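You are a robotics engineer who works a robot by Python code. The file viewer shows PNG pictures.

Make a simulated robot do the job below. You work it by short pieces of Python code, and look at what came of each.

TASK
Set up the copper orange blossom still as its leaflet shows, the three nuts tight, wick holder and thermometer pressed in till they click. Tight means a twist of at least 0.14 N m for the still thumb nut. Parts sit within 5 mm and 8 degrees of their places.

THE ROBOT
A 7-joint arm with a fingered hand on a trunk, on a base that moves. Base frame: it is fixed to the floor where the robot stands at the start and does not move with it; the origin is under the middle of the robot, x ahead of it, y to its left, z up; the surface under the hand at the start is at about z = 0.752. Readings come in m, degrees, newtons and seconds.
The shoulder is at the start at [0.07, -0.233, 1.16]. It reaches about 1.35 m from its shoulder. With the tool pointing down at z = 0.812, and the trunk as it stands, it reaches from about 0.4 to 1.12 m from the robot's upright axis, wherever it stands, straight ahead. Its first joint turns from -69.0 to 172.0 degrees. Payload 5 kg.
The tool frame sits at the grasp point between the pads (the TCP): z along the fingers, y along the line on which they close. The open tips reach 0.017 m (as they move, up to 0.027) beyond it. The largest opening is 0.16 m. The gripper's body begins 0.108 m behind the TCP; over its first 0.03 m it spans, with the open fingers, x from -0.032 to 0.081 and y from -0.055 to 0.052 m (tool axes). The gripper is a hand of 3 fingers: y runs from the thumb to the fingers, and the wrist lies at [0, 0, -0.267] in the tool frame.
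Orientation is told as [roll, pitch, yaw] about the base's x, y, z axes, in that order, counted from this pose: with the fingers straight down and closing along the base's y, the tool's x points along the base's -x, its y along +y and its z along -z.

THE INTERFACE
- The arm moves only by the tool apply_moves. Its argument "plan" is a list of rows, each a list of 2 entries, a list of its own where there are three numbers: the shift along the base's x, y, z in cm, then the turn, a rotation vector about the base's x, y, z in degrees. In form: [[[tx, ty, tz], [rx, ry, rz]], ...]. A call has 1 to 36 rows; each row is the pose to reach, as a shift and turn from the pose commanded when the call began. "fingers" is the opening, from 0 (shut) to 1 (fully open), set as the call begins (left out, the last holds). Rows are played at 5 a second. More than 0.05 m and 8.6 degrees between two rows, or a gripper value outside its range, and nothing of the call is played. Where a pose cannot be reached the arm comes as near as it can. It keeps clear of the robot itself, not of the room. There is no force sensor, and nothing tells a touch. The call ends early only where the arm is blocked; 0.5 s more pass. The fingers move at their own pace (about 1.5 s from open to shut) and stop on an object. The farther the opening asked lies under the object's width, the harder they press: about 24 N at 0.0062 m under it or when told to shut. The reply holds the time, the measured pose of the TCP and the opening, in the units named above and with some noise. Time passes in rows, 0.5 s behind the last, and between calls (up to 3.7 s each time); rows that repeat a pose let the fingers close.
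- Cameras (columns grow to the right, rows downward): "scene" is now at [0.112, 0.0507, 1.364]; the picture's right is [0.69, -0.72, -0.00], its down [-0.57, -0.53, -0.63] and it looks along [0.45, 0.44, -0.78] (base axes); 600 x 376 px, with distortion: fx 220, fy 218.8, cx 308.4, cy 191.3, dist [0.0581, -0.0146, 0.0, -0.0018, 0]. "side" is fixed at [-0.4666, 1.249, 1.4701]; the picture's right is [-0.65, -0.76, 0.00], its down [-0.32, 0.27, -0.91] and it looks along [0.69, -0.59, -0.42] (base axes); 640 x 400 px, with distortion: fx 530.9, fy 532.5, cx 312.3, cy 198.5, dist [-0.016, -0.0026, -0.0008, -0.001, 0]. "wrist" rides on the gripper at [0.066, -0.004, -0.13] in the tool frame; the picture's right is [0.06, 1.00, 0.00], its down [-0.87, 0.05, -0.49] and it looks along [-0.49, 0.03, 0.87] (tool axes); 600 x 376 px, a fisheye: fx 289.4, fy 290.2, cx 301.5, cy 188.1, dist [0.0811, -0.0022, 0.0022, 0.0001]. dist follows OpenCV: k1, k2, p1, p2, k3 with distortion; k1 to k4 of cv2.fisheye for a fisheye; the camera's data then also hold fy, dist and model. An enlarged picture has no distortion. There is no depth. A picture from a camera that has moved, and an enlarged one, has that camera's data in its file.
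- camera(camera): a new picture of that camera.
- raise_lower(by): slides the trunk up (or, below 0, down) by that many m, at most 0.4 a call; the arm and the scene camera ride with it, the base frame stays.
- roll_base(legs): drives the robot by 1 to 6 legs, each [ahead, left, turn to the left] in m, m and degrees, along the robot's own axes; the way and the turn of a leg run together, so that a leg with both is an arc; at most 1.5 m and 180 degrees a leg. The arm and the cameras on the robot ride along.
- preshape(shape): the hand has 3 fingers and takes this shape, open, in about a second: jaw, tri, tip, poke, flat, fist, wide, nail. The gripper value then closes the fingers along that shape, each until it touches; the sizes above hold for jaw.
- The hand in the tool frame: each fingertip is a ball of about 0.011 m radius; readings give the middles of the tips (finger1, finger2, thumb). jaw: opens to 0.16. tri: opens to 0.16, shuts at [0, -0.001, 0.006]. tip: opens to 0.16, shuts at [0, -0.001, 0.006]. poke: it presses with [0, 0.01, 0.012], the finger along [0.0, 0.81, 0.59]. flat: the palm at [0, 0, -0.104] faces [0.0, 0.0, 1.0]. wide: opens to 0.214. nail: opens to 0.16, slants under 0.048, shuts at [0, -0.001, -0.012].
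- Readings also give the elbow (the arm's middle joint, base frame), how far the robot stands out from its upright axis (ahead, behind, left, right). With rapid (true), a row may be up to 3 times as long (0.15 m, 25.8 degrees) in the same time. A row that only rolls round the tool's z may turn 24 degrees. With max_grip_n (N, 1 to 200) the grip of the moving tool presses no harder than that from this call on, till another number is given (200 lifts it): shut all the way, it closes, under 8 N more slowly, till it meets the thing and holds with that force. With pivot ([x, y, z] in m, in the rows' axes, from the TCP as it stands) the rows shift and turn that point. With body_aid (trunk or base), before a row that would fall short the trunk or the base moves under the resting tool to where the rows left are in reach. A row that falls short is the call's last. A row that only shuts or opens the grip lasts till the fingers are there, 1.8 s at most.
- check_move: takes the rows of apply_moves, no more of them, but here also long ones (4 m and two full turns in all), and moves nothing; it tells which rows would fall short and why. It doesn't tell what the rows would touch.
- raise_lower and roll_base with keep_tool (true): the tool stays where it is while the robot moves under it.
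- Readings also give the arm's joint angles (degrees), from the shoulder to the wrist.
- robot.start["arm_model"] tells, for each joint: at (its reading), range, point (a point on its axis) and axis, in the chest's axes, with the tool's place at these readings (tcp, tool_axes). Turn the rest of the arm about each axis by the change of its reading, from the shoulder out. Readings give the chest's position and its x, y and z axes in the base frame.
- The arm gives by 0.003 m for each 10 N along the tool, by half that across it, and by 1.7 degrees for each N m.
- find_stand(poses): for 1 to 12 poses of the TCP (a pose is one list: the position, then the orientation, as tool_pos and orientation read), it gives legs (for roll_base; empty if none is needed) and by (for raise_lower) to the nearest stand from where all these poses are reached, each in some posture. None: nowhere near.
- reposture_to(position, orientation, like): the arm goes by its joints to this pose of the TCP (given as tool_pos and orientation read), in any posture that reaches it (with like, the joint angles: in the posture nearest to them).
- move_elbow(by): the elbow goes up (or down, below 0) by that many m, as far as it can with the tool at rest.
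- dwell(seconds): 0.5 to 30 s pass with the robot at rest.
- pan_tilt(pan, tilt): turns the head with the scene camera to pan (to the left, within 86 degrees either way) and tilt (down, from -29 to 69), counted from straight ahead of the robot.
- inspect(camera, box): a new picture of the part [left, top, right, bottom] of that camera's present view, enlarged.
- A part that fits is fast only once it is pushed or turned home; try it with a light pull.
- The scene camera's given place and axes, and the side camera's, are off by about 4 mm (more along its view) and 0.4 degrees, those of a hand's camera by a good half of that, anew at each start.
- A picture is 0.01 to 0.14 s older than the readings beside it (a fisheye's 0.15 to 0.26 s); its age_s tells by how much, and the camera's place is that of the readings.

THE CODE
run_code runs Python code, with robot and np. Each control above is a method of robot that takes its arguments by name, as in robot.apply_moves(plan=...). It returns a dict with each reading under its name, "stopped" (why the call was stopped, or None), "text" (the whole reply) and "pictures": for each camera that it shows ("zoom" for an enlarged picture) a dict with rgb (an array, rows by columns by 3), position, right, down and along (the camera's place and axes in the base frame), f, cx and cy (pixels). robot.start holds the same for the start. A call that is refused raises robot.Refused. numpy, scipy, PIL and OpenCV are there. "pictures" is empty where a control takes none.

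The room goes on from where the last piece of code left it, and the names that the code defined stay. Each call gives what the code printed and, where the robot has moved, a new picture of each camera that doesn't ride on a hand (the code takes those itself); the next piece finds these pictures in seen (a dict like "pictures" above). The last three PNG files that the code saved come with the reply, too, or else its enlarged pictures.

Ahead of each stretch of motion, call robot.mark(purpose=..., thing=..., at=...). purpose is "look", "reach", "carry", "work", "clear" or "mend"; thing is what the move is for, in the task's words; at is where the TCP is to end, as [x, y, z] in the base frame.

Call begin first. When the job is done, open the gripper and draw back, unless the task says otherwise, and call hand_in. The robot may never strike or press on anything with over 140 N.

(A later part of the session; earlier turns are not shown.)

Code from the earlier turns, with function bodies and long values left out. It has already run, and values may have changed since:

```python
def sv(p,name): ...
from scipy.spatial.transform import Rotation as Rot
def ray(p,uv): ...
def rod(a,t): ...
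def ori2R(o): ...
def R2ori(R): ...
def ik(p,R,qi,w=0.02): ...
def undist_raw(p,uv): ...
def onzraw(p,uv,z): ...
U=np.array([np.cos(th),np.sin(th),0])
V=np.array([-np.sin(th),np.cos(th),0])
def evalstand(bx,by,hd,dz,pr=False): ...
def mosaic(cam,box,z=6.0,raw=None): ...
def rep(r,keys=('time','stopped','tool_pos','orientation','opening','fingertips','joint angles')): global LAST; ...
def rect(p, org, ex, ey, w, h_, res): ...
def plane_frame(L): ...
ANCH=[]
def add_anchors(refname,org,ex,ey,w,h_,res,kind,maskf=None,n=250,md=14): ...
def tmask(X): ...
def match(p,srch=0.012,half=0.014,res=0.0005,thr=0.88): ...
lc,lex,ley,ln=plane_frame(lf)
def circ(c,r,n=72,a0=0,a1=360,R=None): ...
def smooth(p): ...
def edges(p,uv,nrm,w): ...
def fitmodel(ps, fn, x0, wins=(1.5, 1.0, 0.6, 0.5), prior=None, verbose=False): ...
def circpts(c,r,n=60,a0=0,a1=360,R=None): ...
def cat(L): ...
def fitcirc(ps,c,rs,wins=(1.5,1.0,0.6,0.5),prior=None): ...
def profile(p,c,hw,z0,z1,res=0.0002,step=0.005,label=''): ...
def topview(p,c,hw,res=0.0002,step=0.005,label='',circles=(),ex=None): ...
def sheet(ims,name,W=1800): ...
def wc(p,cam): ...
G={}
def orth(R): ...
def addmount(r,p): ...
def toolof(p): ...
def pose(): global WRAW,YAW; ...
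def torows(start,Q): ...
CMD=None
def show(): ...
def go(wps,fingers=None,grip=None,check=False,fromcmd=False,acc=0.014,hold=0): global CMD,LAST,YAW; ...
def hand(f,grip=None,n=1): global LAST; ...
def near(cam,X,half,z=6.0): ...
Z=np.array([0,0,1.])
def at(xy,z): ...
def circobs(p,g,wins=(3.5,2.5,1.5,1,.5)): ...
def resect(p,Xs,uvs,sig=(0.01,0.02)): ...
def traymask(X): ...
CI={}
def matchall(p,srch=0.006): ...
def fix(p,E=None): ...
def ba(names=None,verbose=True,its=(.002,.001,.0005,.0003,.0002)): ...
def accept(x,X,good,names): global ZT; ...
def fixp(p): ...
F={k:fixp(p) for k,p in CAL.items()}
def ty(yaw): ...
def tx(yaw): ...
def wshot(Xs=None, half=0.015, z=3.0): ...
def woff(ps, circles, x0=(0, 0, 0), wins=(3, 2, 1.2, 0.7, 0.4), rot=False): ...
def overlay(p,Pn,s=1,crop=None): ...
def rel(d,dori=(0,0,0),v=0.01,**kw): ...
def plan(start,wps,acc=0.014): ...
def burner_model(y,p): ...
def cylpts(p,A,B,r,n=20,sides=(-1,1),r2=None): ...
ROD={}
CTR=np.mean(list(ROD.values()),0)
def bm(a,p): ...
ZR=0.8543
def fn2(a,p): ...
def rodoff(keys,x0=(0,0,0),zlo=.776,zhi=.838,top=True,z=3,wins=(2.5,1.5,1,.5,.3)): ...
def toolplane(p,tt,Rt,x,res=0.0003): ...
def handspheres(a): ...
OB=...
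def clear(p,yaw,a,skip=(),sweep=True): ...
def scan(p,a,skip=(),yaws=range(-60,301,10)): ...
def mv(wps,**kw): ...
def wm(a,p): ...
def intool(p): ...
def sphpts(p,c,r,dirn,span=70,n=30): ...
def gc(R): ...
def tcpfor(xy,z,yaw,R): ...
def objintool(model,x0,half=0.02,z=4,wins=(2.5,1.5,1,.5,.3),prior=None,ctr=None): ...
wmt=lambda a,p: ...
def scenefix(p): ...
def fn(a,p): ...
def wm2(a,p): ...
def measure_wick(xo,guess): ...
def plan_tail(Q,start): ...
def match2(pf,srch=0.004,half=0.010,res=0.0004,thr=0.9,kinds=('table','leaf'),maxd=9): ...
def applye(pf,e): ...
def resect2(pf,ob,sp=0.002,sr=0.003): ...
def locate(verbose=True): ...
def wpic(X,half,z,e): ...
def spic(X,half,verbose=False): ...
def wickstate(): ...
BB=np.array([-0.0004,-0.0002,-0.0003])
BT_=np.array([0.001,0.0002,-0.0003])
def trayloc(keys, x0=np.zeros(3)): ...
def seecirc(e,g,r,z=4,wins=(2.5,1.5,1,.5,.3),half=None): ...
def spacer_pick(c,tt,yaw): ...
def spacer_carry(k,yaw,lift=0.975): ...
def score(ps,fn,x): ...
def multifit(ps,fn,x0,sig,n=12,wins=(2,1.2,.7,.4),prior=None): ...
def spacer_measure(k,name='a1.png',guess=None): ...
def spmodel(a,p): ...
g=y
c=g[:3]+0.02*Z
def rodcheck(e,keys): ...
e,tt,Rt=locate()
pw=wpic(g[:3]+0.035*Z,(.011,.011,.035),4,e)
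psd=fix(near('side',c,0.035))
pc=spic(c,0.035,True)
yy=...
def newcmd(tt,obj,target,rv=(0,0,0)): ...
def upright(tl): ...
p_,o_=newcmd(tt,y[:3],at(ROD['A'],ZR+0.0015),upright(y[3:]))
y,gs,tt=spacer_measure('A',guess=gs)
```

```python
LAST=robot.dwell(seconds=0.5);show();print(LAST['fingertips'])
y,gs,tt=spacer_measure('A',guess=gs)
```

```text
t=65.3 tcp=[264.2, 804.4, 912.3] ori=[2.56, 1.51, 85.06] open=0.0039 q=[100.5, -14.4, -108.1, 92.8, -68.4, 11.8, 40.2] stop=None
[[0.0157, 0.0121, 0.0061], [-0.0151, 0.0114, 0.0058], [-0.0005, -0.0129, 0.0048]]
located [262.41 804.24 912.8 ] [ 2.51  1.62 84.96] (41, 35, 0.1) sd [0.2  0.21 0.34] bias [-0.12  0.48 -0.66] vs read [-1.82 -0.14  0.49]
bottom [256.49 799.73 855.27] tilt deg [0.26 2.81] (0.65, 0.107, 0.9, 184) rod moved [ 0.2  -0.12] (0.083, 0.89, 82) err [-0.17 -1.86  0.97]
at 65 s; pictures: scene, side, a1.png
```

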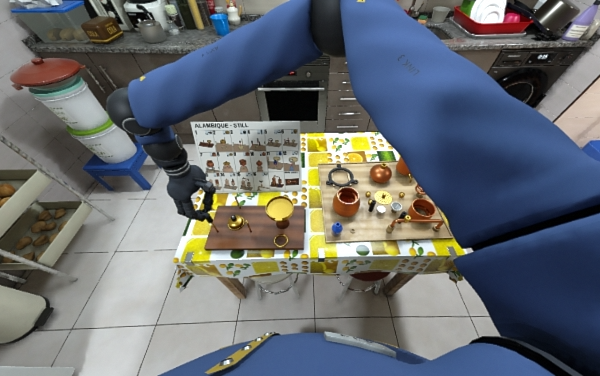

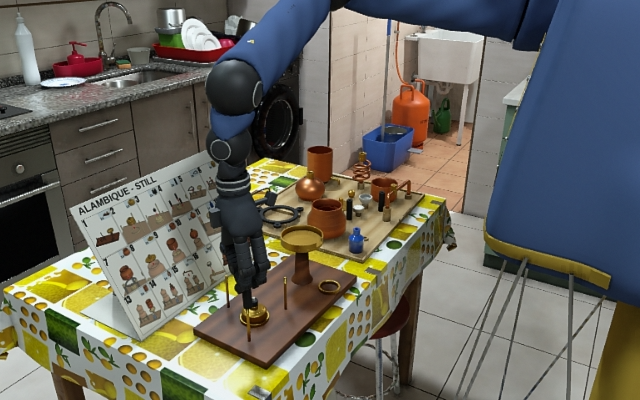

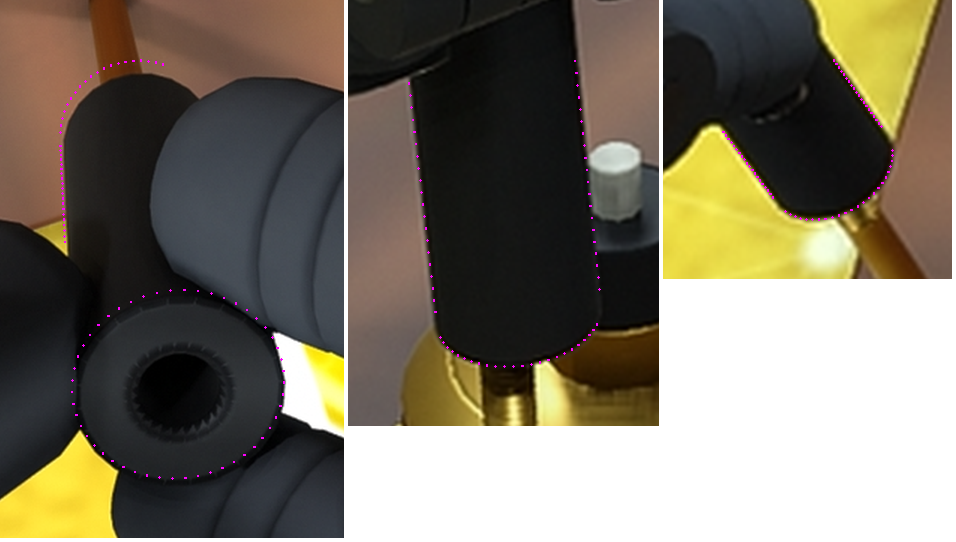

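```python
e,tt,Rt=locate()
pw=applye(fix(mosaic('wrist',[120,0,480,230],z=4)),e)
Pn=np.vstack([np.vstack([cylpts(pw,at(ROD[k],.773),at(ROD[k],.852),.003,30)[0],circ(at(ROD[k],ZR),.002,12),circ(at(ROD[k],.773),.003,12)]) for k in 'ABC']+[circ(at(CTR+[.0003,.0003],.8258),.003,12),circ(at(CTR,.780),.0306)]+[sphpts(pw,tt+Rt@np.array(f),r,-Rt[:,1]*np.sign(f[1]),180,50)[0] for f,r in zip([[.016,.0165,.0058],[-.0145,.0165,.0058],[.0006,-.0158,.0048]],[.01035,.01035,.012])])
overlay(pw,Pn).save('a1.png')
pf=fix(mosaic('wrist',[30,0,570,330],z=2));ob=match2(pf)
for kind in ['table','leaf']:
    o2={i:v for i,v in ob.items() if ANCH[i]['kind']==kind}
    if len(o2)>3:
        e2,q,cov=resect2(pf,o2);t,o=pose();dR=Rot.from_rotvec(e2[3:]).as_matrix();print(kind,q,(pf['position']+e2[:3]+dR@(t-pf['position']))*1000,np.degrees(e2[3:]))
```

```text
located [262.4  804.13 912.67] [ 2.5   1.59 84.97] (41, 36, 0.1) sd [0.19 0.21 0.34] bias [-0.12  0.37 -0.8 ] vs read [-1.83 -0.25  0.35]
table (18, 13, 0.13) [262.2143 805.0533 913.0785] [-0.372  -0.0363 -0.1406]
leaf (23, 23, 0.05) [262.649  803.3213 913.1545] [-0.0125  0.0698  0.0685]
at 65 s; pictures: a1.png
```

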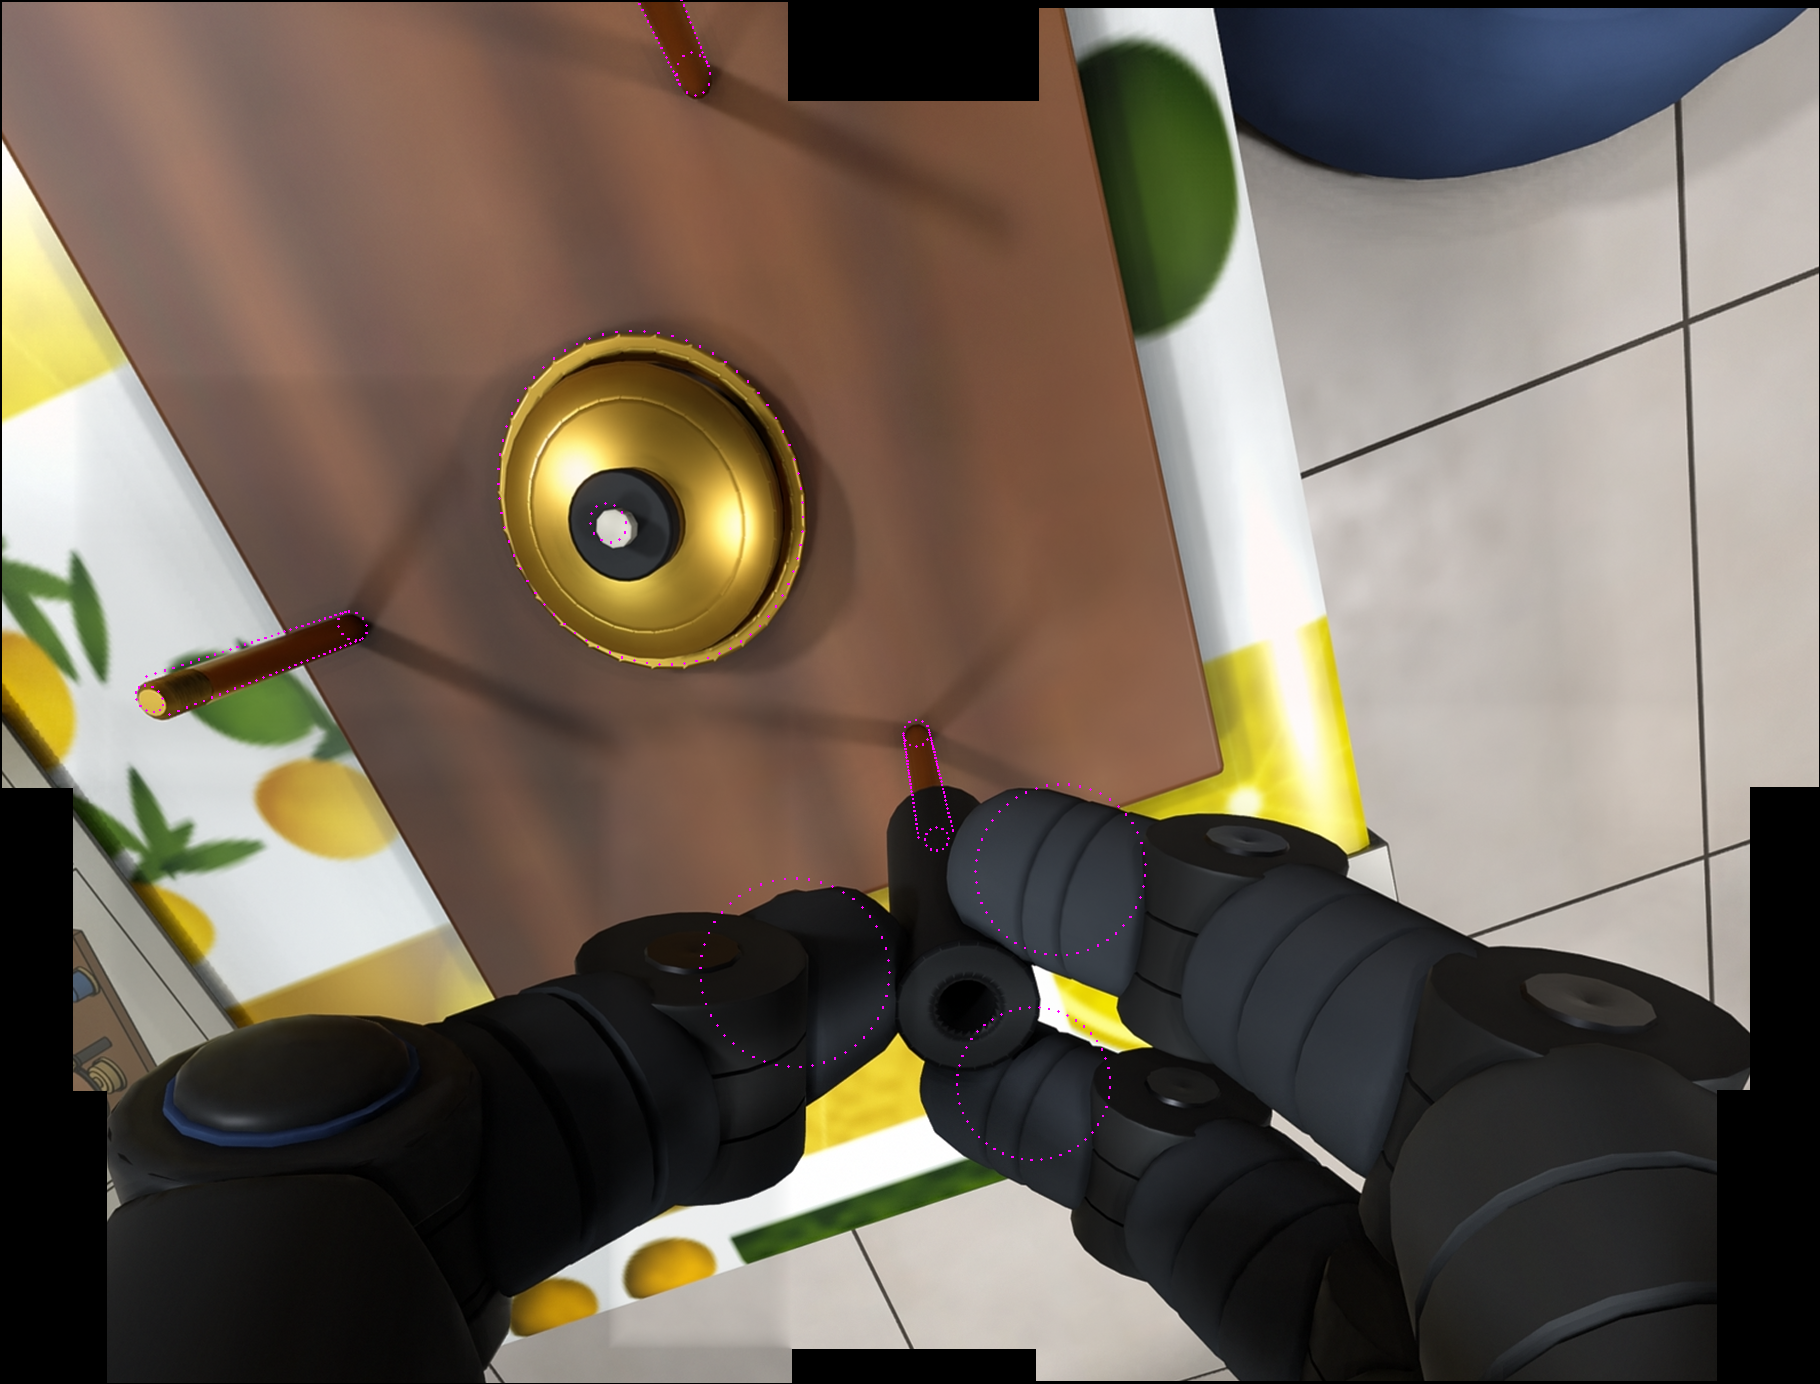

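```python
def spacer_down(k,y,first=1.0,stop=0.0):
    ax=np.array([y[3],y[4],1.]);gpnt=y[:3]+ax*0.052
    d1=np.r_[(ROD[k]-y[:2])*first,0];d2=np.r_[ROD[k]-gpnt[:2],0];c=CMD[0].copy();o_=CMD[1].copy();hgt=y[2]-ZR
    mv([(c+d1-max(hgt-0.001,0.0005)*Z,o_,0.004,0.001),(c+d1-(hgt+0.006)*Z,o_,0.005,0.003),(c+d2-(hgt+0.028)*Z,o_,0.012,0.008),(c+d2-(y[2]-0.7727-stop)*Z,o_,0.014)])
def spacer_check(k):
    psd=fix(near('side',at(ROD[k],.81),0.045));pc=spic(at(ROD[k],.80),0.04)
    y,q=multifit([psd,pc],lambda a,p:spmodel(np.r_[a,0,0],p),at(ROD[k],.7735),[.001,.001,.002],n=6)
    print('spacer bottom rel',((y-at(ROD[k],.7729))*1000).round(2),q)
    out=[]
    for j in 'ABC':
        if j in DONE or j==k: continue
        ps=[fix(near('side',at(ROD[j],.81),0.045)),applye(fix(near('scene',at(ROD[j],.81),0.04)),SE)]
        yr,qr_=fitmodel(ps,lambda a,p:cylpts(p,at(a,.78),at(a,.838),.0029,25),ROD[j],wins=(1.5,1,.6,.4));print(' rod',j,((yr-ROD[j])*1000).round(2),qr_)
    sheet([overlay(p,spmodel(np.r_[y,0,0],p)[0],1.5 if p is psd else 3,120) for p in (psd,pc)],'a1.png');return y
def spic(X,half,verbose=False):
    global SE,SEKEY
    p=fix(near('scene',X,half))
    if SEKEY!=LAST['time']:
        w=fix(mosaic('scene',[175,120,470,275],z=2.5));ob=match2(w,srch=0.003,half=0.014,res=0.0007,thr=0.88)
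        SE,q,cov=resect2(w,ob,0.0005,0.0008);SEKEY=LAST['time']
    if verbose: print('scene shift at target',(SE[:3]+np.cross(SE[3:],X-p['position']))*1000)
    return applye(p,SE)
SEKEY=None;DONE=[]
spacer_down('A',y,first=0.7)
yy=spacer_check('A')
```

```text
t=67.6 tcp=[261.9, 803.4, 829.7] ori=[2.67, 1.48, 85.12] open=0.0039 q=[95.1, -15.9, -113.1, 89.8, -65.2, 7.7, 38.6] stop=None
 rows 11 err mm [-0.54  0.28 -1.23] deg [0.04 0.03 0.09]
spacer bottom rel [ 0.01 -0.57  0.17] (0.71, 0.118, 0.82, 124)
 rod B [ 0.31 -0.19] (0.072, 0.83, 83)
 rod C [ 0.2 -0.2] (0.032, 0.99, 100)
at 68 s; pictures: scene, side, a1.png
```

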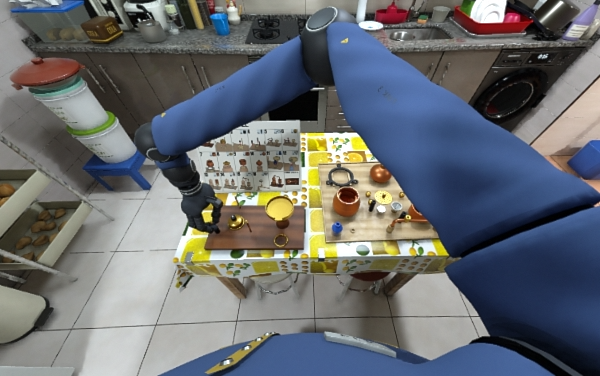

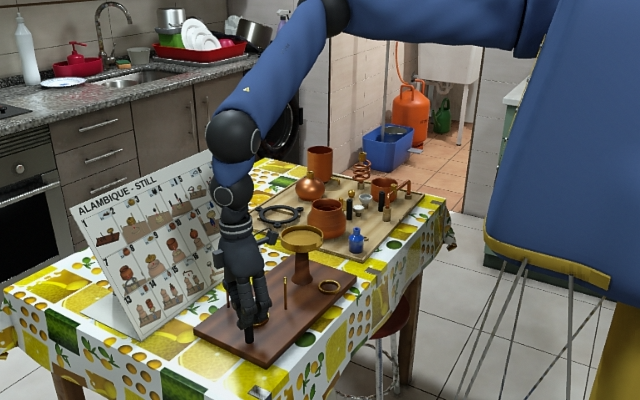

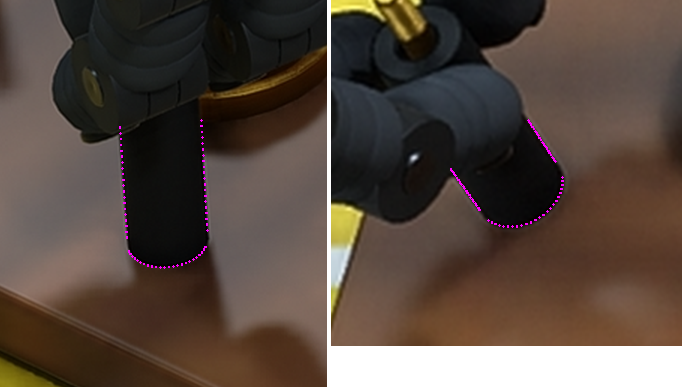

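```python
SE=np.zeros(6)
def spic(X,half,verbose=False): return fix(near('scene',X,half))
def settle(s=0.5):
    global LAST
    LAST=robot.dwell(seconds=s)
def spacer_fetch(key,yaw,keys,lift=0.945):
    robot.mark(purpose='clear',thing='spacer sleeve',at=at(CMD[0],0.89).tolist())
    hand(0.17)
    gp=tcpfor(G[key],0.8175,yaw,.009)
    robot.mark(purpose='reach',thing='spacer sleeve',at=gp.tolist())
    mv([(at(CMD[0],0.875),CMD[1],0.03,0.0),(at(CMD[0],lift),CMD[1][2],0.045,0.05),(at(gp-BT_,lift),yaw,0.045,0.05),(at(gp-BT_,0.87),yaw,0.03),(at(gp-BT_,0.84),yaw,0.012)])
    e,tt,Rt=trayloc(keys)
    c,r,q,pw=seecirc(e,G[key],.0089);print(c*1000,r*1000,q,G[key]*1000);overlay(pw,circ(c,r)).save('a2.png');return c,tt,q
DONE.append('A');del OB['sp1'];OB['spA']=[(*ROD['A'],.009,.835)]
BT_=np.array([0.0008,-0.0004,-0.0005])
c,tt,q=spacer_fetch('sp2',85,['sp2','sp3','thermo','bottle','funnel'])
if q[1]>0.8 and np.linalg.norm(c-G['sp2'][:3])<0.001:
    spacer_pick(c,tt,85);spacer_carry('B',85);settle()
    y,gs,tt=spacer_measure('B')
```

```text
t=69.0 tcp=[262.0, 803.1, 829.4] ori=[2.68, 1.48, 85.11] open=0.028 q=[95.1, -15.8, -113.1, 89.8, -65.2, 7.7, 38.6] stop=None
 tips [[14.6, 25.5, 6.2], [-15.0, 23.0, 6.0], [-0.6, -24.2, 5.2]]
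t=74.9 tcp=[542.5, 260.7, 839.9] ori=[0.11, 0.35, 84.9] open=0.0279 q=[100.5, 44.7, -122.4, 116.8, -64.8, -4.4, 1.9] stop=None
 rows 26 err mm [ 0.81  0.28 -0.09] deg [ 0.11  0.35 -0.1 ]
numpy/_core/fromnumeric.py:3860: RuntimeWarning: Mean of empty slice.
  return _methods._mean(a, axis=axis, dtype=dtype,
numpy/_core/_methods.py:144: RuntimeWarning: invalid value encountered in scalar divide
  ret = ret.dtype.type(ret / rcount)
code16:37: RuntimeWarning: Mean of empty slice.
  return x,(round(float(np.median(r)),3),round(float((r<0.25).mean()),2),len(r))
located [541.99 260.25 839.11] [ 0.15  0.3  85.05] (48, 43, 0.14) sd [0.07 0.05 0.07] bias [ 0.35 -0.2  -0.89] vs read [-0.46 -0.47 -0.79]
[537.8236 259.4853 821.5377] 8.996285280273476 (0.033, 1.0, 58) [538.0523 259.7307 821.5377   8.7491]
t=76.2 tcp=[543.5, 260.8, 816.7] ori=[0.09, 0.28, 85.03] open=0.0279 q=[98.5, 44.3, -122.7, 115.5, -63.7, -5.7, 1.0] stop=None
 rows 6 err mm [ 1.61  0.77 -1.71] deg [0.09 0.28 0.03]
t=77.7 tcp=[542.6, 261.6, 817.0] ori=[0.24, 0.26, 84.98] open=0.0037 q=[98.5, 44.4, -122.7, 115.6, -63.7, -5.8, 1.1] stop=None
 tips [[15.6, 16.5, 5.7], [-14.8, 9.8, 6.6], [-0.4, -12.4, 5.1]]
t=83.1 tcp=[383.8, 775.2, 915.6] ori=[0.14, -0.03, 84.82] open=0.0022 q=[102.0, -7.8, -111.5, 90.3, -66.8, 11.5, 31.2] stop=None
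 rows 23 err mm [ 0.87  0.66 -1.65] deg [ 0.29  0.12 -0.18]
located [382.41 774.51 916.33] [ 0.05 -0.03 85.01] (48, 43, 0.06) sd [0.1  0.09 0.11] bias [-0.49 -0.02 -0.97] vs read [-1.44 -0.68  0.69]
bottom [379.74 772.12 858.46] tilt deg [-4.08  0.28] (0.77, 0.07, 0.93, 210) rod moved [-0.02 -0.02] (0.085, 0.89, 87) err [ 1.64 -1.89  4.16]
at 84 s; pictures: scene, side, a2.png, a1.png
```

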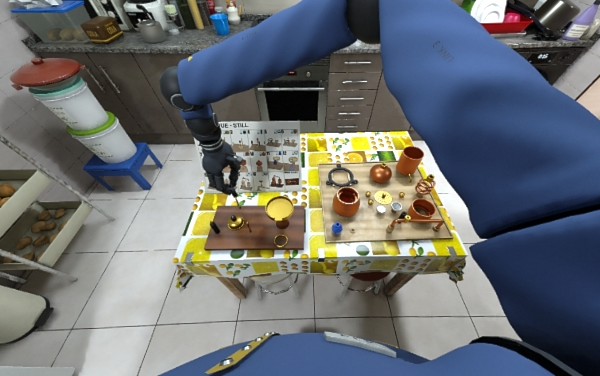

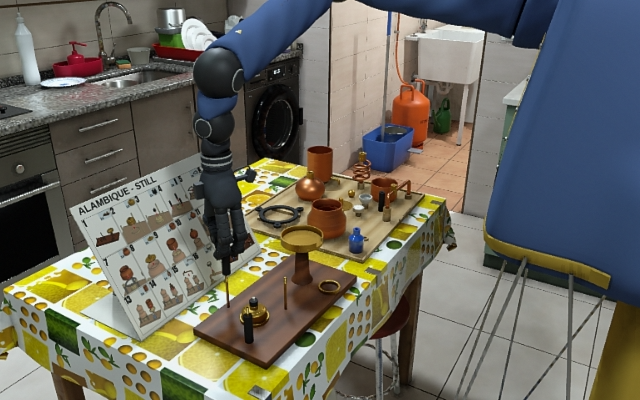

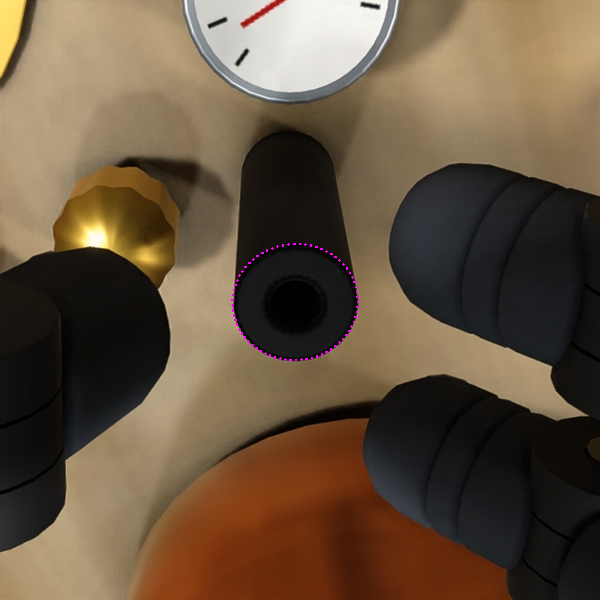

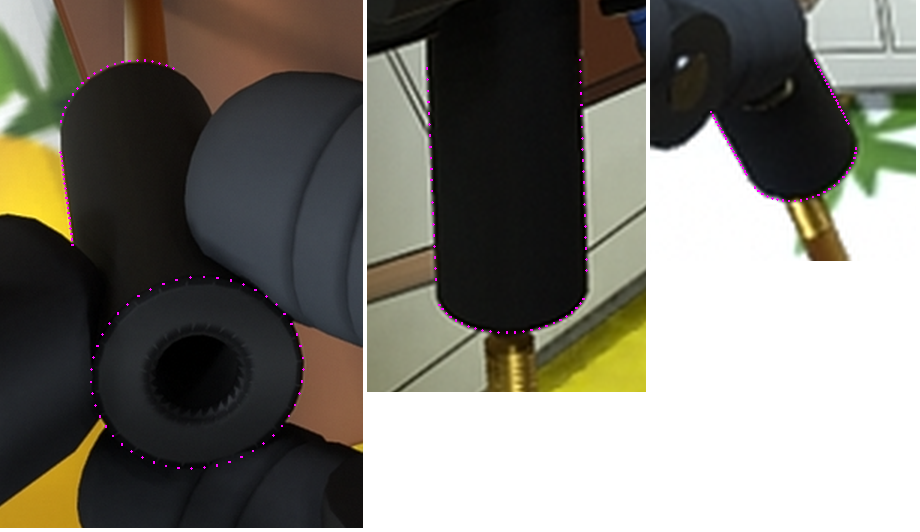

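```python
def spacer_align(k,y,gs,tt,gain=0.85):
    p_,o_=newcmd(tt,y[:3],at(ROD[k],ZR+0.002),upright(y[3:])*gain)
    mv([(p_,o_,0.006)])
    return spacer_measure(k,'a2.png',guess=np.r_[gs[:3],y[3:]*(1-gain)])
y,gs,tt=spacer_align('B',y,gs,tt)
if np.linalg.norm(y[:2]-ROD['B'])<0.002 and np.abs(y[3:]).max()<0.05:
    spacer_down('B',y,first=0.8);yy=spacer_check('B')
```

```text
t=85.1 tcp=[386.3, 776.8, 913.4] ori=[3.3, -0.03, 85.05] open=0.0019 q=[101.0, -6.9, -111.1, 88.8, -66.2, 13.9, 29.2] stop=None
 rows 7 err mm [ 1.52  0.62 -1.51] deg [-0.03  0.06  0.06]
located [384.15 775.93 914.24] [ 3.3  -0.04 85.07] (48, 45, 0.08) sd [0.1  0.08 0.1 ] bias [-0.6  -0.26 -0.64] vs read [-2.12 -0.87  0.87]
bottom [378.49 772.91 856.46] tilt deg [-1.24  1.  ] (0.75, 0.082, 0.94, 200) rod moved [-0.02 -0.02] (0.078, 0.92, 88) err [ 0.38 -1.1   2.16]
t=87.4 tcp=[386.8, 776.6, 829.6] ori=[3.27, -0.01, 85.06] open=0.0018 q=[95.6, -8.3, -115.2, 85.7, -62.9, 10.1, 27.6] stop=None
 rows 11 err mm [ 1.32  0.18 -1.48] deg [-0.05  0.08  0.06]
spacer bottom rel [ 0.48 -0.26  0.39] (0.78, 0.104, 0.93, 123)
 rod C [ 0.04 -0.07] (0.045, 0.92, 99)
at 87 s; pictures: scene, side, a2.png, a1.png
```

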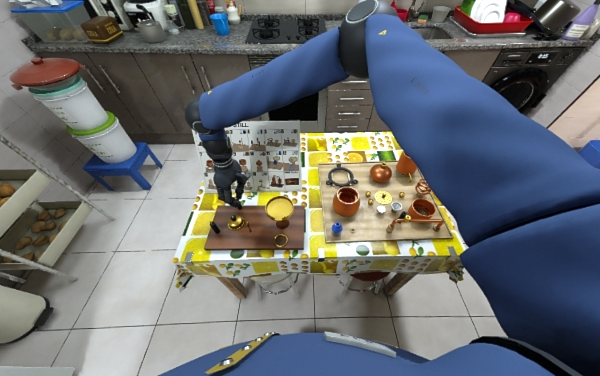

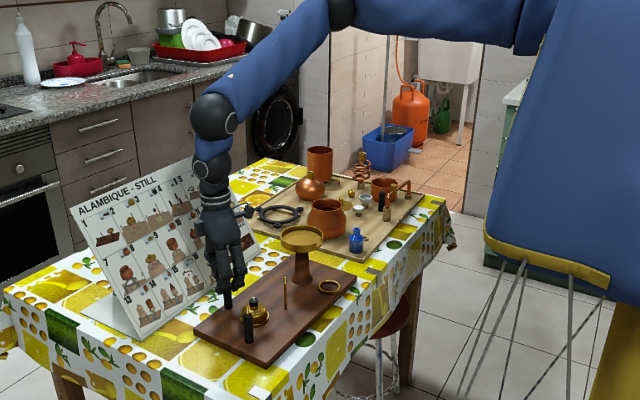

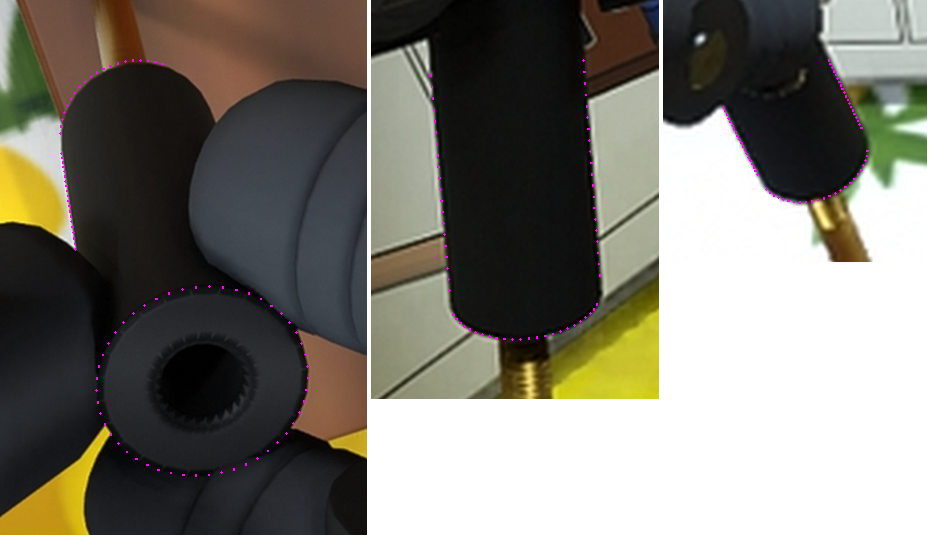

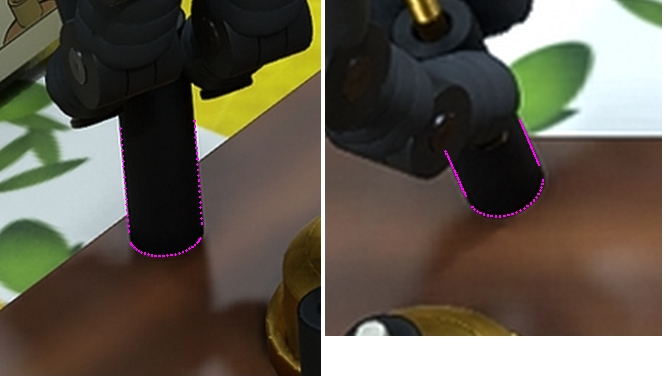

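```python
DONE.append('B');del OB['sp2'];OB['spB']=[(*ROD['B'],.009,.835)]
print([(yw_,clear(tcpfor(G['sp3'],0.8175,yw_,.009),yw_,0.025,('sp3',))) for yw_ in range(-5,26,5)])
OB['rods']=[(*ROD[k],.003,ZR) for k in 'AB']
print([(yw_,clear(tcpfor(ROD['C'],0.831,yw_,.009),yw_,0.025)) for yw_ in range(0,100,10)])
OB['rods']=[(*ROD[k],.003,ZR) for k in 'ABC']
sv(near('scene',G['sp3'][:3],0.07),'a1.png')
```

```text
[(-5, (np.float64(3.6), 'pipe')), (0, (np.float64(5.1), 'funnel')), (5, (np.float64(6.2), 'funnel')), (10, (np.float64(7.4), 'funnel')), (15, (np.float64(6.9), 'column')), (20, (np.float64(4.8), 'pipe')), (25, (np.float64(1.3), 'pipe'))]
[(0, (np.float64(13.0), 'dish')), (10, (np.float64(4.5), 'dish')), (20, (np.float64(-1.8), 'dish')), (30, (np.float64(-4.9), 'dish')), (40, (np.float64(-4.4), 'dish')), (50, (np.float64(-0.2), 'dish')), (60, (np.float64(6.8), 'dish')), (70, (np.float64(15.8), 'dish')), (80, (np.float64(25.9), 'dish')), (90, (np.float64(36.6), 'dish'))]
at 87 s; pictures: a1.png
```

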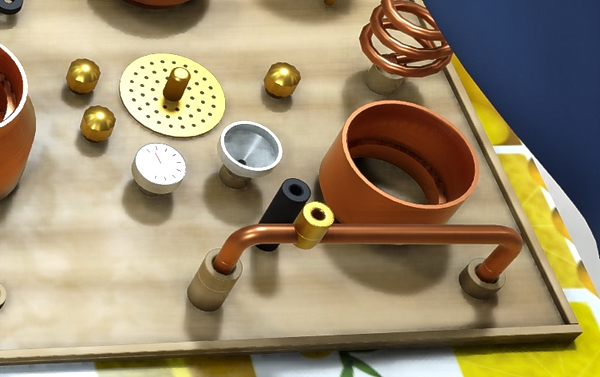

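```python
import warnings;warnings.filterwarnings('ignore')
c,tt,q=spacer_fetch('sp3',10,['sp3','thermo','bottle','funnel'],lift=0.955)
if q[1]>0.8 and np.linalg.norm(c-G['sp3'][:3])<0.001:
    spacer_pick(c,tt,10)
    sv(WRAW,'a3.png')
    oo=np.array([2.5,-0.1,85]);hv=tcpfor(ROD['C'],0.917,85,.009)+np.array([0.0008,0,0])
    robot.mark(purpose='carry',thing='spacer sleeve',at=at(hv,0.831).tolist())
    mv([(at(CMD[0],0.925),10,0.03,0.0),(at(CMD[0],0.985),10,0.04,0.04),(at(hv-BB,0.985),oo,0.045,0.04),(hv-BB,oo,0.02)]);settle()
    y,gs,tt=spacer_measure('C',guess=np.r_[0.001,0.0025,0.058,0,0])
```

```text
t=88.8 tcp=[386.6, 776.2, 829.6] ori=[3.41, -0.07, 85.07] open=0.0284 q=[95.6, -8.3, -115.3, 85.7, -62.9, 10.0, 27.5] stop=None
 tips [[15.3, 24.7, 6.0], [-15.1, 25.3, 5.4], [0.5, -24.4, 5.6]]
t=95.2 tcp=[518.8, 141.4, 840.6] ori=[0.04, 0.26, 9.92] open=0.0281 q=[100.9, 59.0, -123.0, 122.1, -67.1, -7.5, 67.9] stop=None
 rows 27 err mm [0.91 0.9  0.6 ] deg [ 0.04  0.26 -0.08]
located [518.99 138.66 839.75] [0.02 0.26 9.97] (13, 7, 0.24) sd [0.22 0.16 0.35] bias [ 1.08 -1.83 -0.25] vs read [ 0.18 -2.73 -0.85]
[517.2889 144.4103 821.4268] 8.612627222222379 (0.069, 0.95, 55) [517.2666 144.2523 821.4268   8.7139]
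t=96.5 tcp=[519.2, 143.6, 816.7] ori=[-0.01, 0.25, 9.92] open=0.0281 q=[98.5, 58.4, -123.1, 120.9, -65.6, -9.0, 67.3] stop=None
 rows 6 err mm [ 1.52  1.49 -1.04] deg [-0.01  0.25 -0.08]
t=98.4 tcp=[519.1, 143.7, 816.8] ori=[-0.01, 0.24, 9.93] open=0.0046 q=[98.5, 58.4, -123.1, 120.9, -65.6, -9.0, 67.3] stop=None
 tips [[15.1, 14.2, 6.0], [-14.8, 15.0, 6.3], [-0.4, -11.4, 5.3]]
t=103.8 tcp=[299.1, 684.9, 917.2] ori=[2.62, 0.02, 84.6] open=0.0047 q=[103.7, -2.4, -111.3, 108.7, -63.4, 7.8, 43.4] stop=None
 rows 25 err mm [ 0.07  1.79 -0.1 ] deg [ 0.12  0.12 -0.4 ]
located [298.45 683.8  918.6 ] [ 2.69  0.03 84.72] (38, 33, 0.07) sd [0.15 0.15 0.23] bias [-0.58  0.69  1.3 ] vs read [-0.75 -1.2   1.3 ]
bottom [291.87 683.75 860.43] tilt deg [-0.98  0.36] (0.67, 0.084, 0.89, 188) rod moved [-0.07 -0.02] (0.035, 1.0, 84) err [-1.58  1.15  6.13]
at 104 s; pictures: scene, side, a2.png, a3.png, a1.png
```

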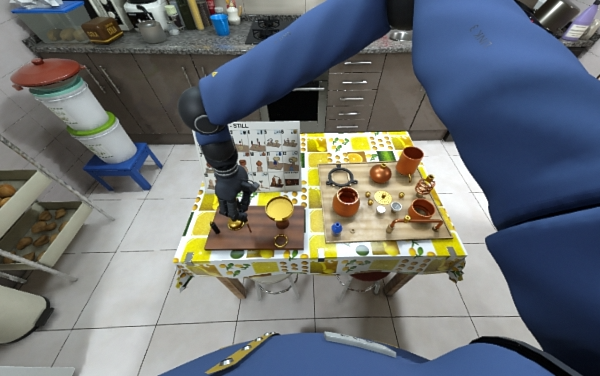

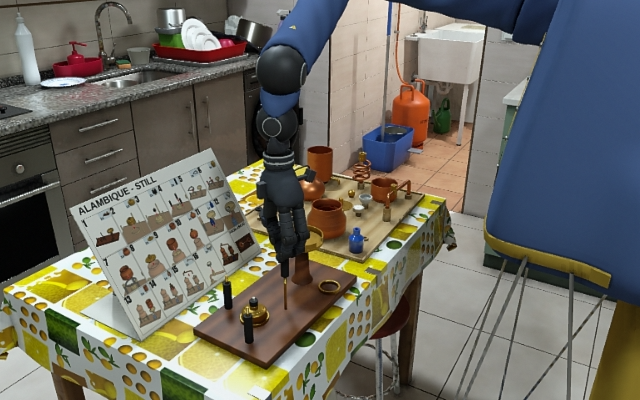

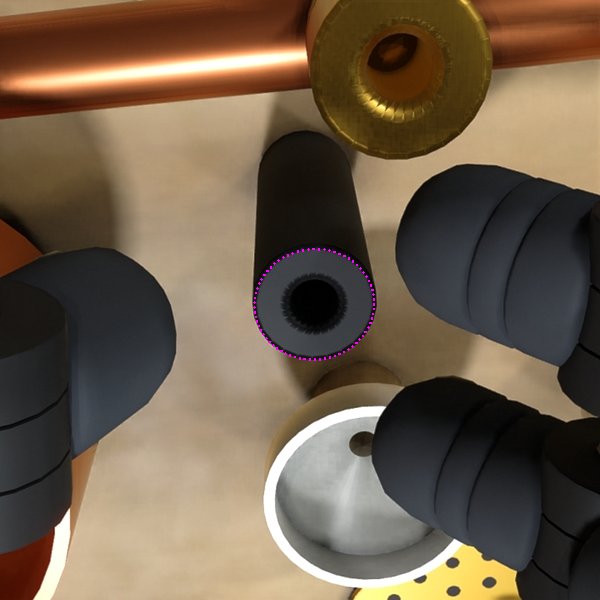

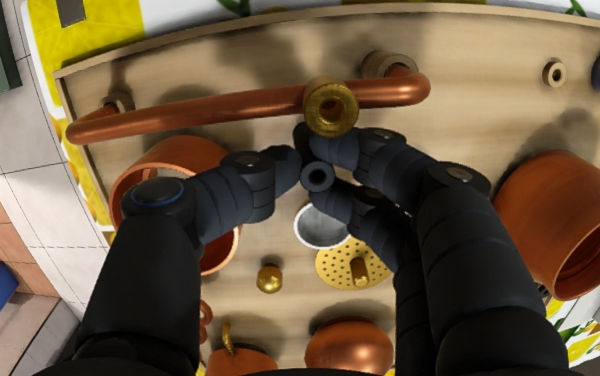

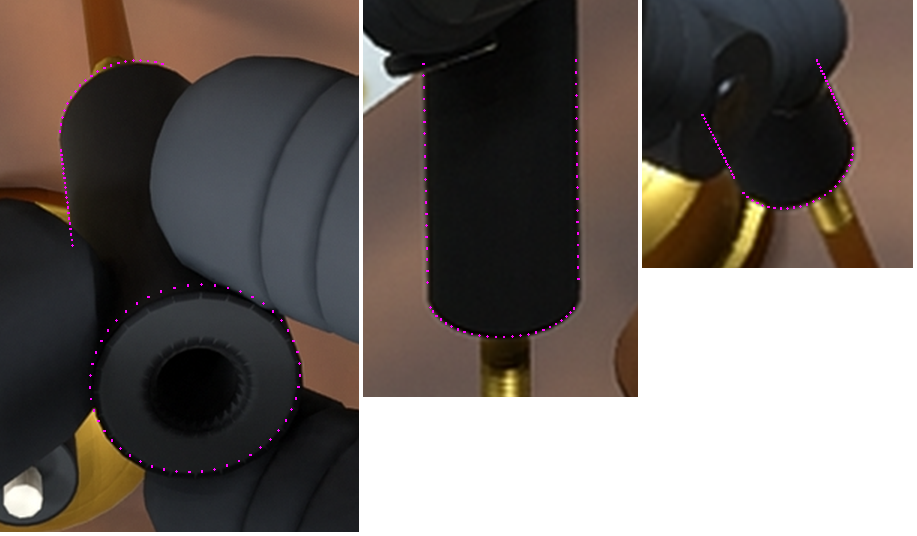

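```python
spacer_down('C',y,first=1.0);yy=spacer_check('C')
vs=[F[k] for k in ['scene0','scene1','side0','wrist0','wrist1']]
LUG0=np.array([G['lug1'][:2],G['lug2'][:2],G['lug3'][:2]]);rc=LUG0.mean(0);print(rc,[(np.linalg.norm(l-rc),np.degrees(np.arctan2(*(l-rc)[::-1]))) for l in LUG0])
def rmod(a,p):
    L=[circpts(a[:3],a[4],90),circpts(a[:3],a[5],90)]
    for j in range(3):
        an=a[3]+j*2*np.pi/3;c=a[:3]+0.072*np.array([np.cos(an),np.sin(an),0]);L+=[circpts(c,a[6],24,np.degrees(an)-120,np.degrees(an)+120),circpts(c,a[7],16)]
    return cat(L)
yr,q=fitmodel(vs,rmod,np.r_[rc,.7753,np.radians(20),.060,.048,.0105,.0045],wins=(2.5,2,1.2,.7,.4));print(yr*1000,np.degrees(yr[3]),q)
sheet([topview(F[k],yr[:3],0.09,res=0.00025,step=0.01,circles=yr[4:6],label=k) for k in ['wrist1','scene1']]+[profile(F['side0'],yr[:3],0.09,0.73,0.81,res=0.00015)],'a2.png')
```

```text
t=107.0 tcp=[301.9, 682.5, 830.1] ori=[2.69, -0.04, 84.69] open=0.0041 q=[98.3, -3.9, -116.8, 105.5, -59.9, 2.7, 41.0] stop=None
 rows 12 err mm [0.35 0.9  0.5 ] deg [ 0.19  0.06 -0.31]
spacer bottom rel [ 0.25 -0.59  0.27] (0.65, 0.083, 0.95, 98)
[0.6753 0.4161] [(np.float64(0.07173874573951547), np.float64(139.9721614481693)), (np.float64(0.07170615159543664), np.float64(20.200544223905922)), (np.float64(0.0719698977932396), np.float64(-99.89120105377671))]
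[675.0851 416.1682 775.3085 352.2222  57.8321  47.3161  10.7813   4.3745] 20.18084572713085 (0.096, 0.83, 1258)
at 107 s; pictures: scene, side, a1.png, a2.png
```

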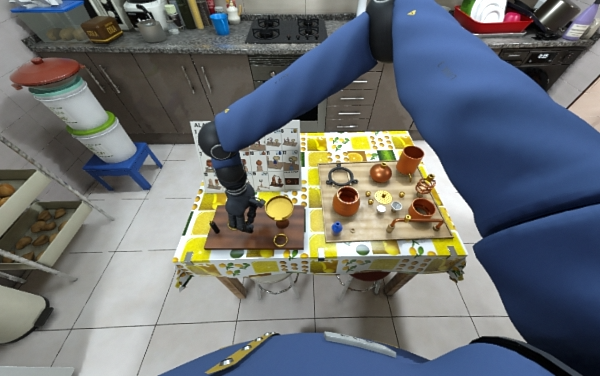

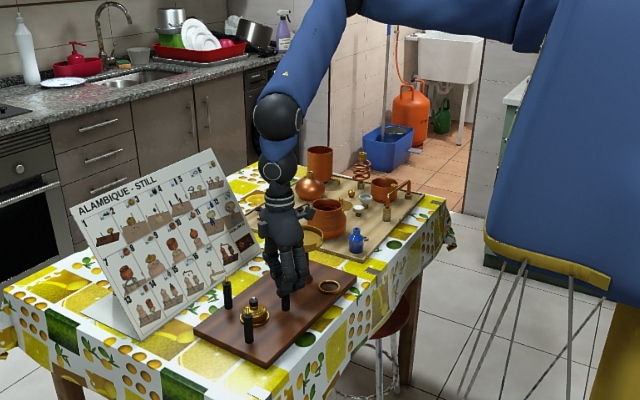

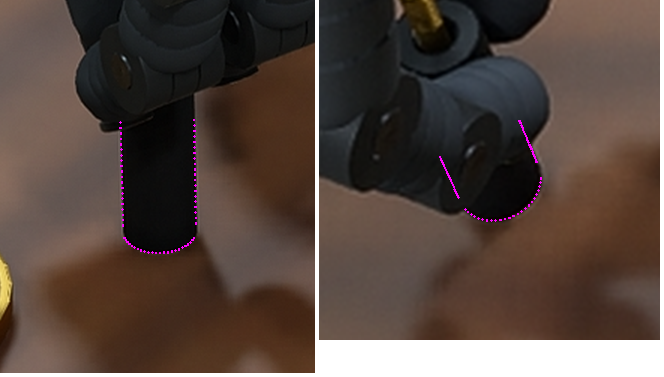

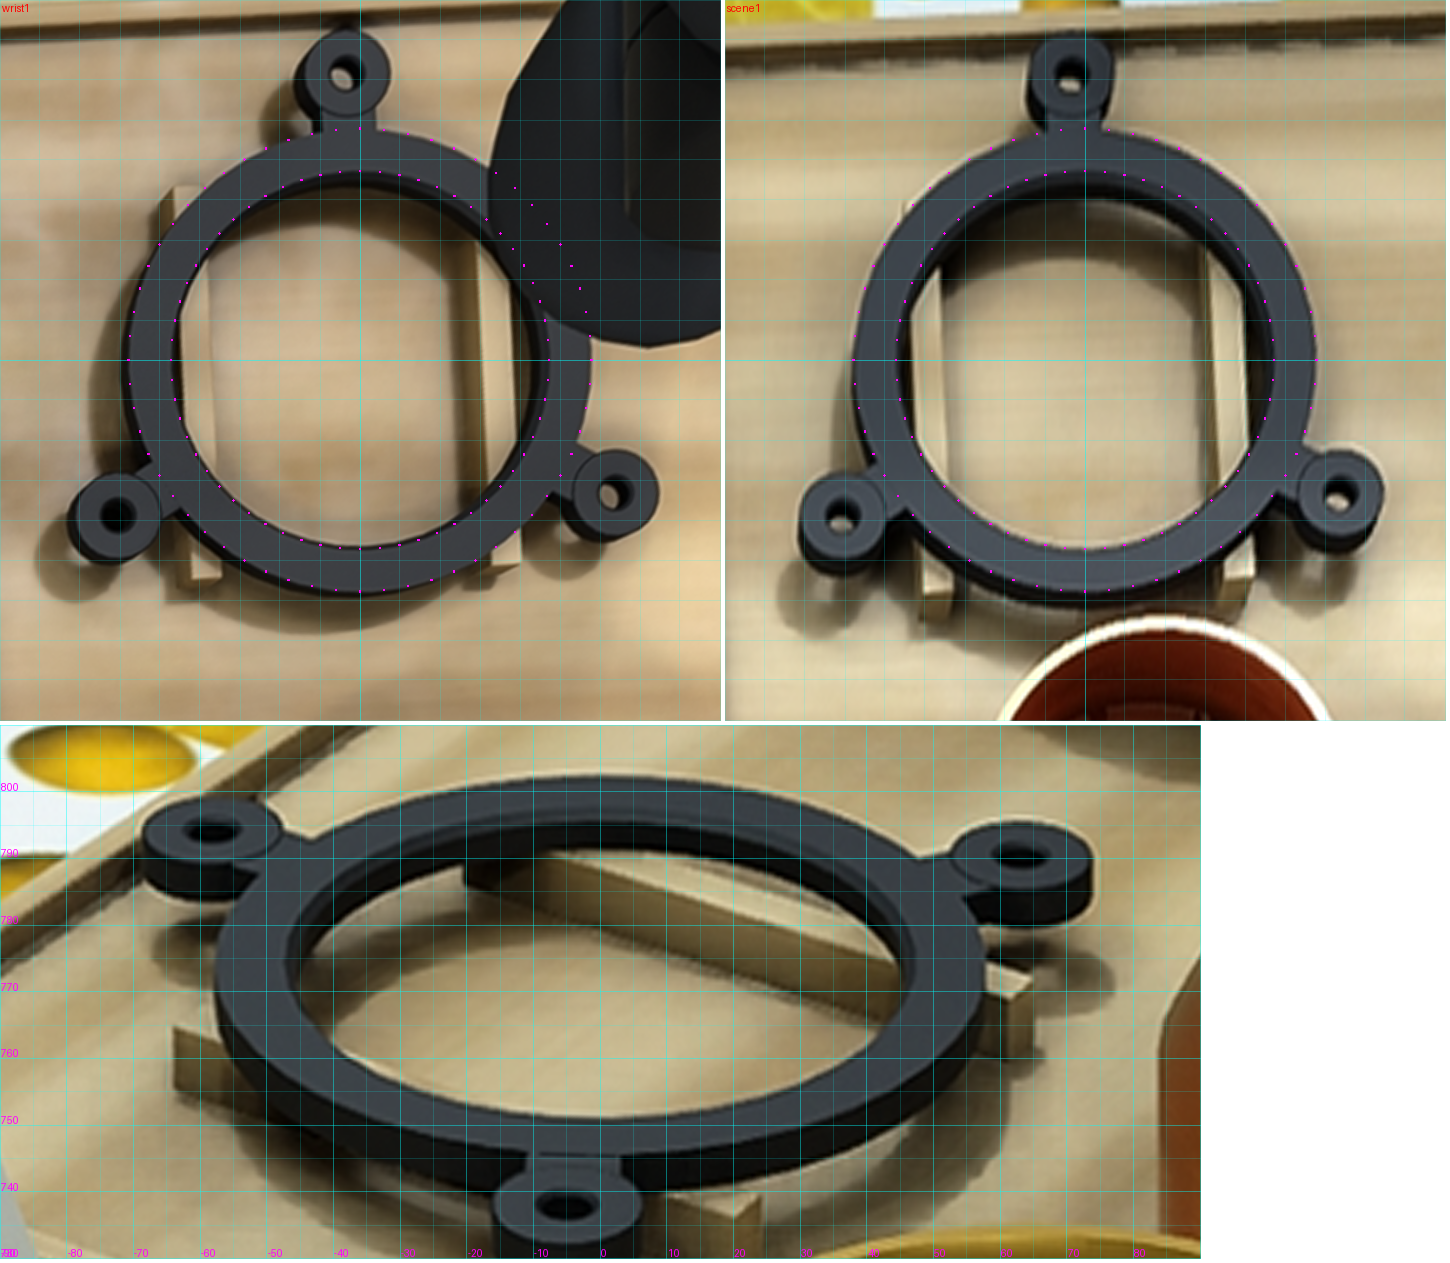

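```python
DONE.append('C');del OB['sp3'];OB['spC']=[(*ROD['C'],.009,.835)]
for k in ['sp1','sp2','sp3']: ANCH[CI[k]]['gone']=True
RING=yr.copy()
robot.mark(purpose='clear',thing='spacer sleeve',at=at(CMD[0],0.89).tolist())
hand(0.17)
mv([(at(CMD[0],0.93),85,0.04)]) if False else None
gp=tcpfor(RING,0.7783,14,.058)
robot.mark(purpose='reach',thing='pot ring',at=gp.tolist())
st=CMD;Q=plan(st,[(at(CMD[0],0.875),CMD[1],0.03,0.0),(at(CMD[0],0.96),85,0.045,0.05),(at(gp-BT_-0.06*U-0.03*V,0.96),30,0.045,0.06),(at(gp-BT_,0.90),14,0.04,0.03),(at(gp-BT_,0.84),14,0.03),(at(gp-BT_,0.805),14,0.012)])
print(len(Q));print(np.c_[Q[:,:3]@U,Q[:,:3]@V,Q[:,2],Q[:,5]].round(3))
Lp=np.array([a['X'] for a in ANCH if a['kind']=='leaf' and a.get('good')]);print((Lp@U).min(),(Lp@U).max(),(Lp@V).min(),(Lp@V).max(),Lp[:,2].min(),Lp[:,2].max())
print([ (round(float(x@U),3),round(float(x@V),3),round(float(x[2]),3)) for x in [ (lambda o,d:o+d*((lc-o)@ln)/(d@ln))(*ray(F['scene1'],uv)) for uv in [(100,25),(738,12),(751,431),(187,446)]]])
```

```text
t=108.3 tcp=[302.3, 683.5, 828.9] ori=[2.59, -0.13, 84.71] open=0.028 q=[98.3, -3.9, -116.9, 105.5, -59.9, 2.6, 41.0] stop=None
 tips [[15.4, 25.6, 6.1], [-15.5, 25.6, 5.8], [1.2, -25.1, 5.2]]
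25
[[ 0.493  0.559  0.842 85.   ]
 [ 0.493  0.559  0.866 85.   ]
 [ 0.493  0.559  0.898 85.   ]
 [ 0.496  0.554  0.94  84.195]
 [ 0.513  0.522  0.96  79.747]
 [ 0.534  0.483  0.96  74.453]
 [ 0.555  0.445  0.96  69.159]
 [ 0.576  0.407  0.96  63.865]
 [ 0.597  0.369  0.96  58.571]
 [ 0.617  0.331  0.96  53.277]
 [ 0.638  0.293  0.96  47.983]
 [ 0.659  0.254  0.96  42.689]
 [ 0.68   0.216  0.96  37.395]
 [ 0.705  0.183  0.955 30.976]
 [ 0.732  0.175  0.936 23.813]
 [ 0.757  0.187  0.91  17.193]
 [ 0.768  0.193  0.88  14.155]
 [ 0.769  0.193  0.853 14.   ]
 [ 0.769  0.193  0.837 14.   ]
 [ 0.769  0.193  0.826 14.   ]
 [ 0.769  0.193  0.814 14.   ]
 [ 0.769  0.193  0.806 14.   ]
 [ 0.769  0.193  0.805 14.   ]
 [ 0.769  0.193  0.805 14.   ]
 [ 0.769  0.193  0.805 14.   ]]
0.6741668638316966 0.831883993298358 0.3819211628969673 0.7908895286864456 0.7472913747391818 1.0136209524592075
[(0.833, 0.797, 1.017), (0.844, 0.377, 1.018), (0.694, 0.372, 0.758), (0.682, 0.792, 0.757)]
at 108 s; pictures: scene, side
```

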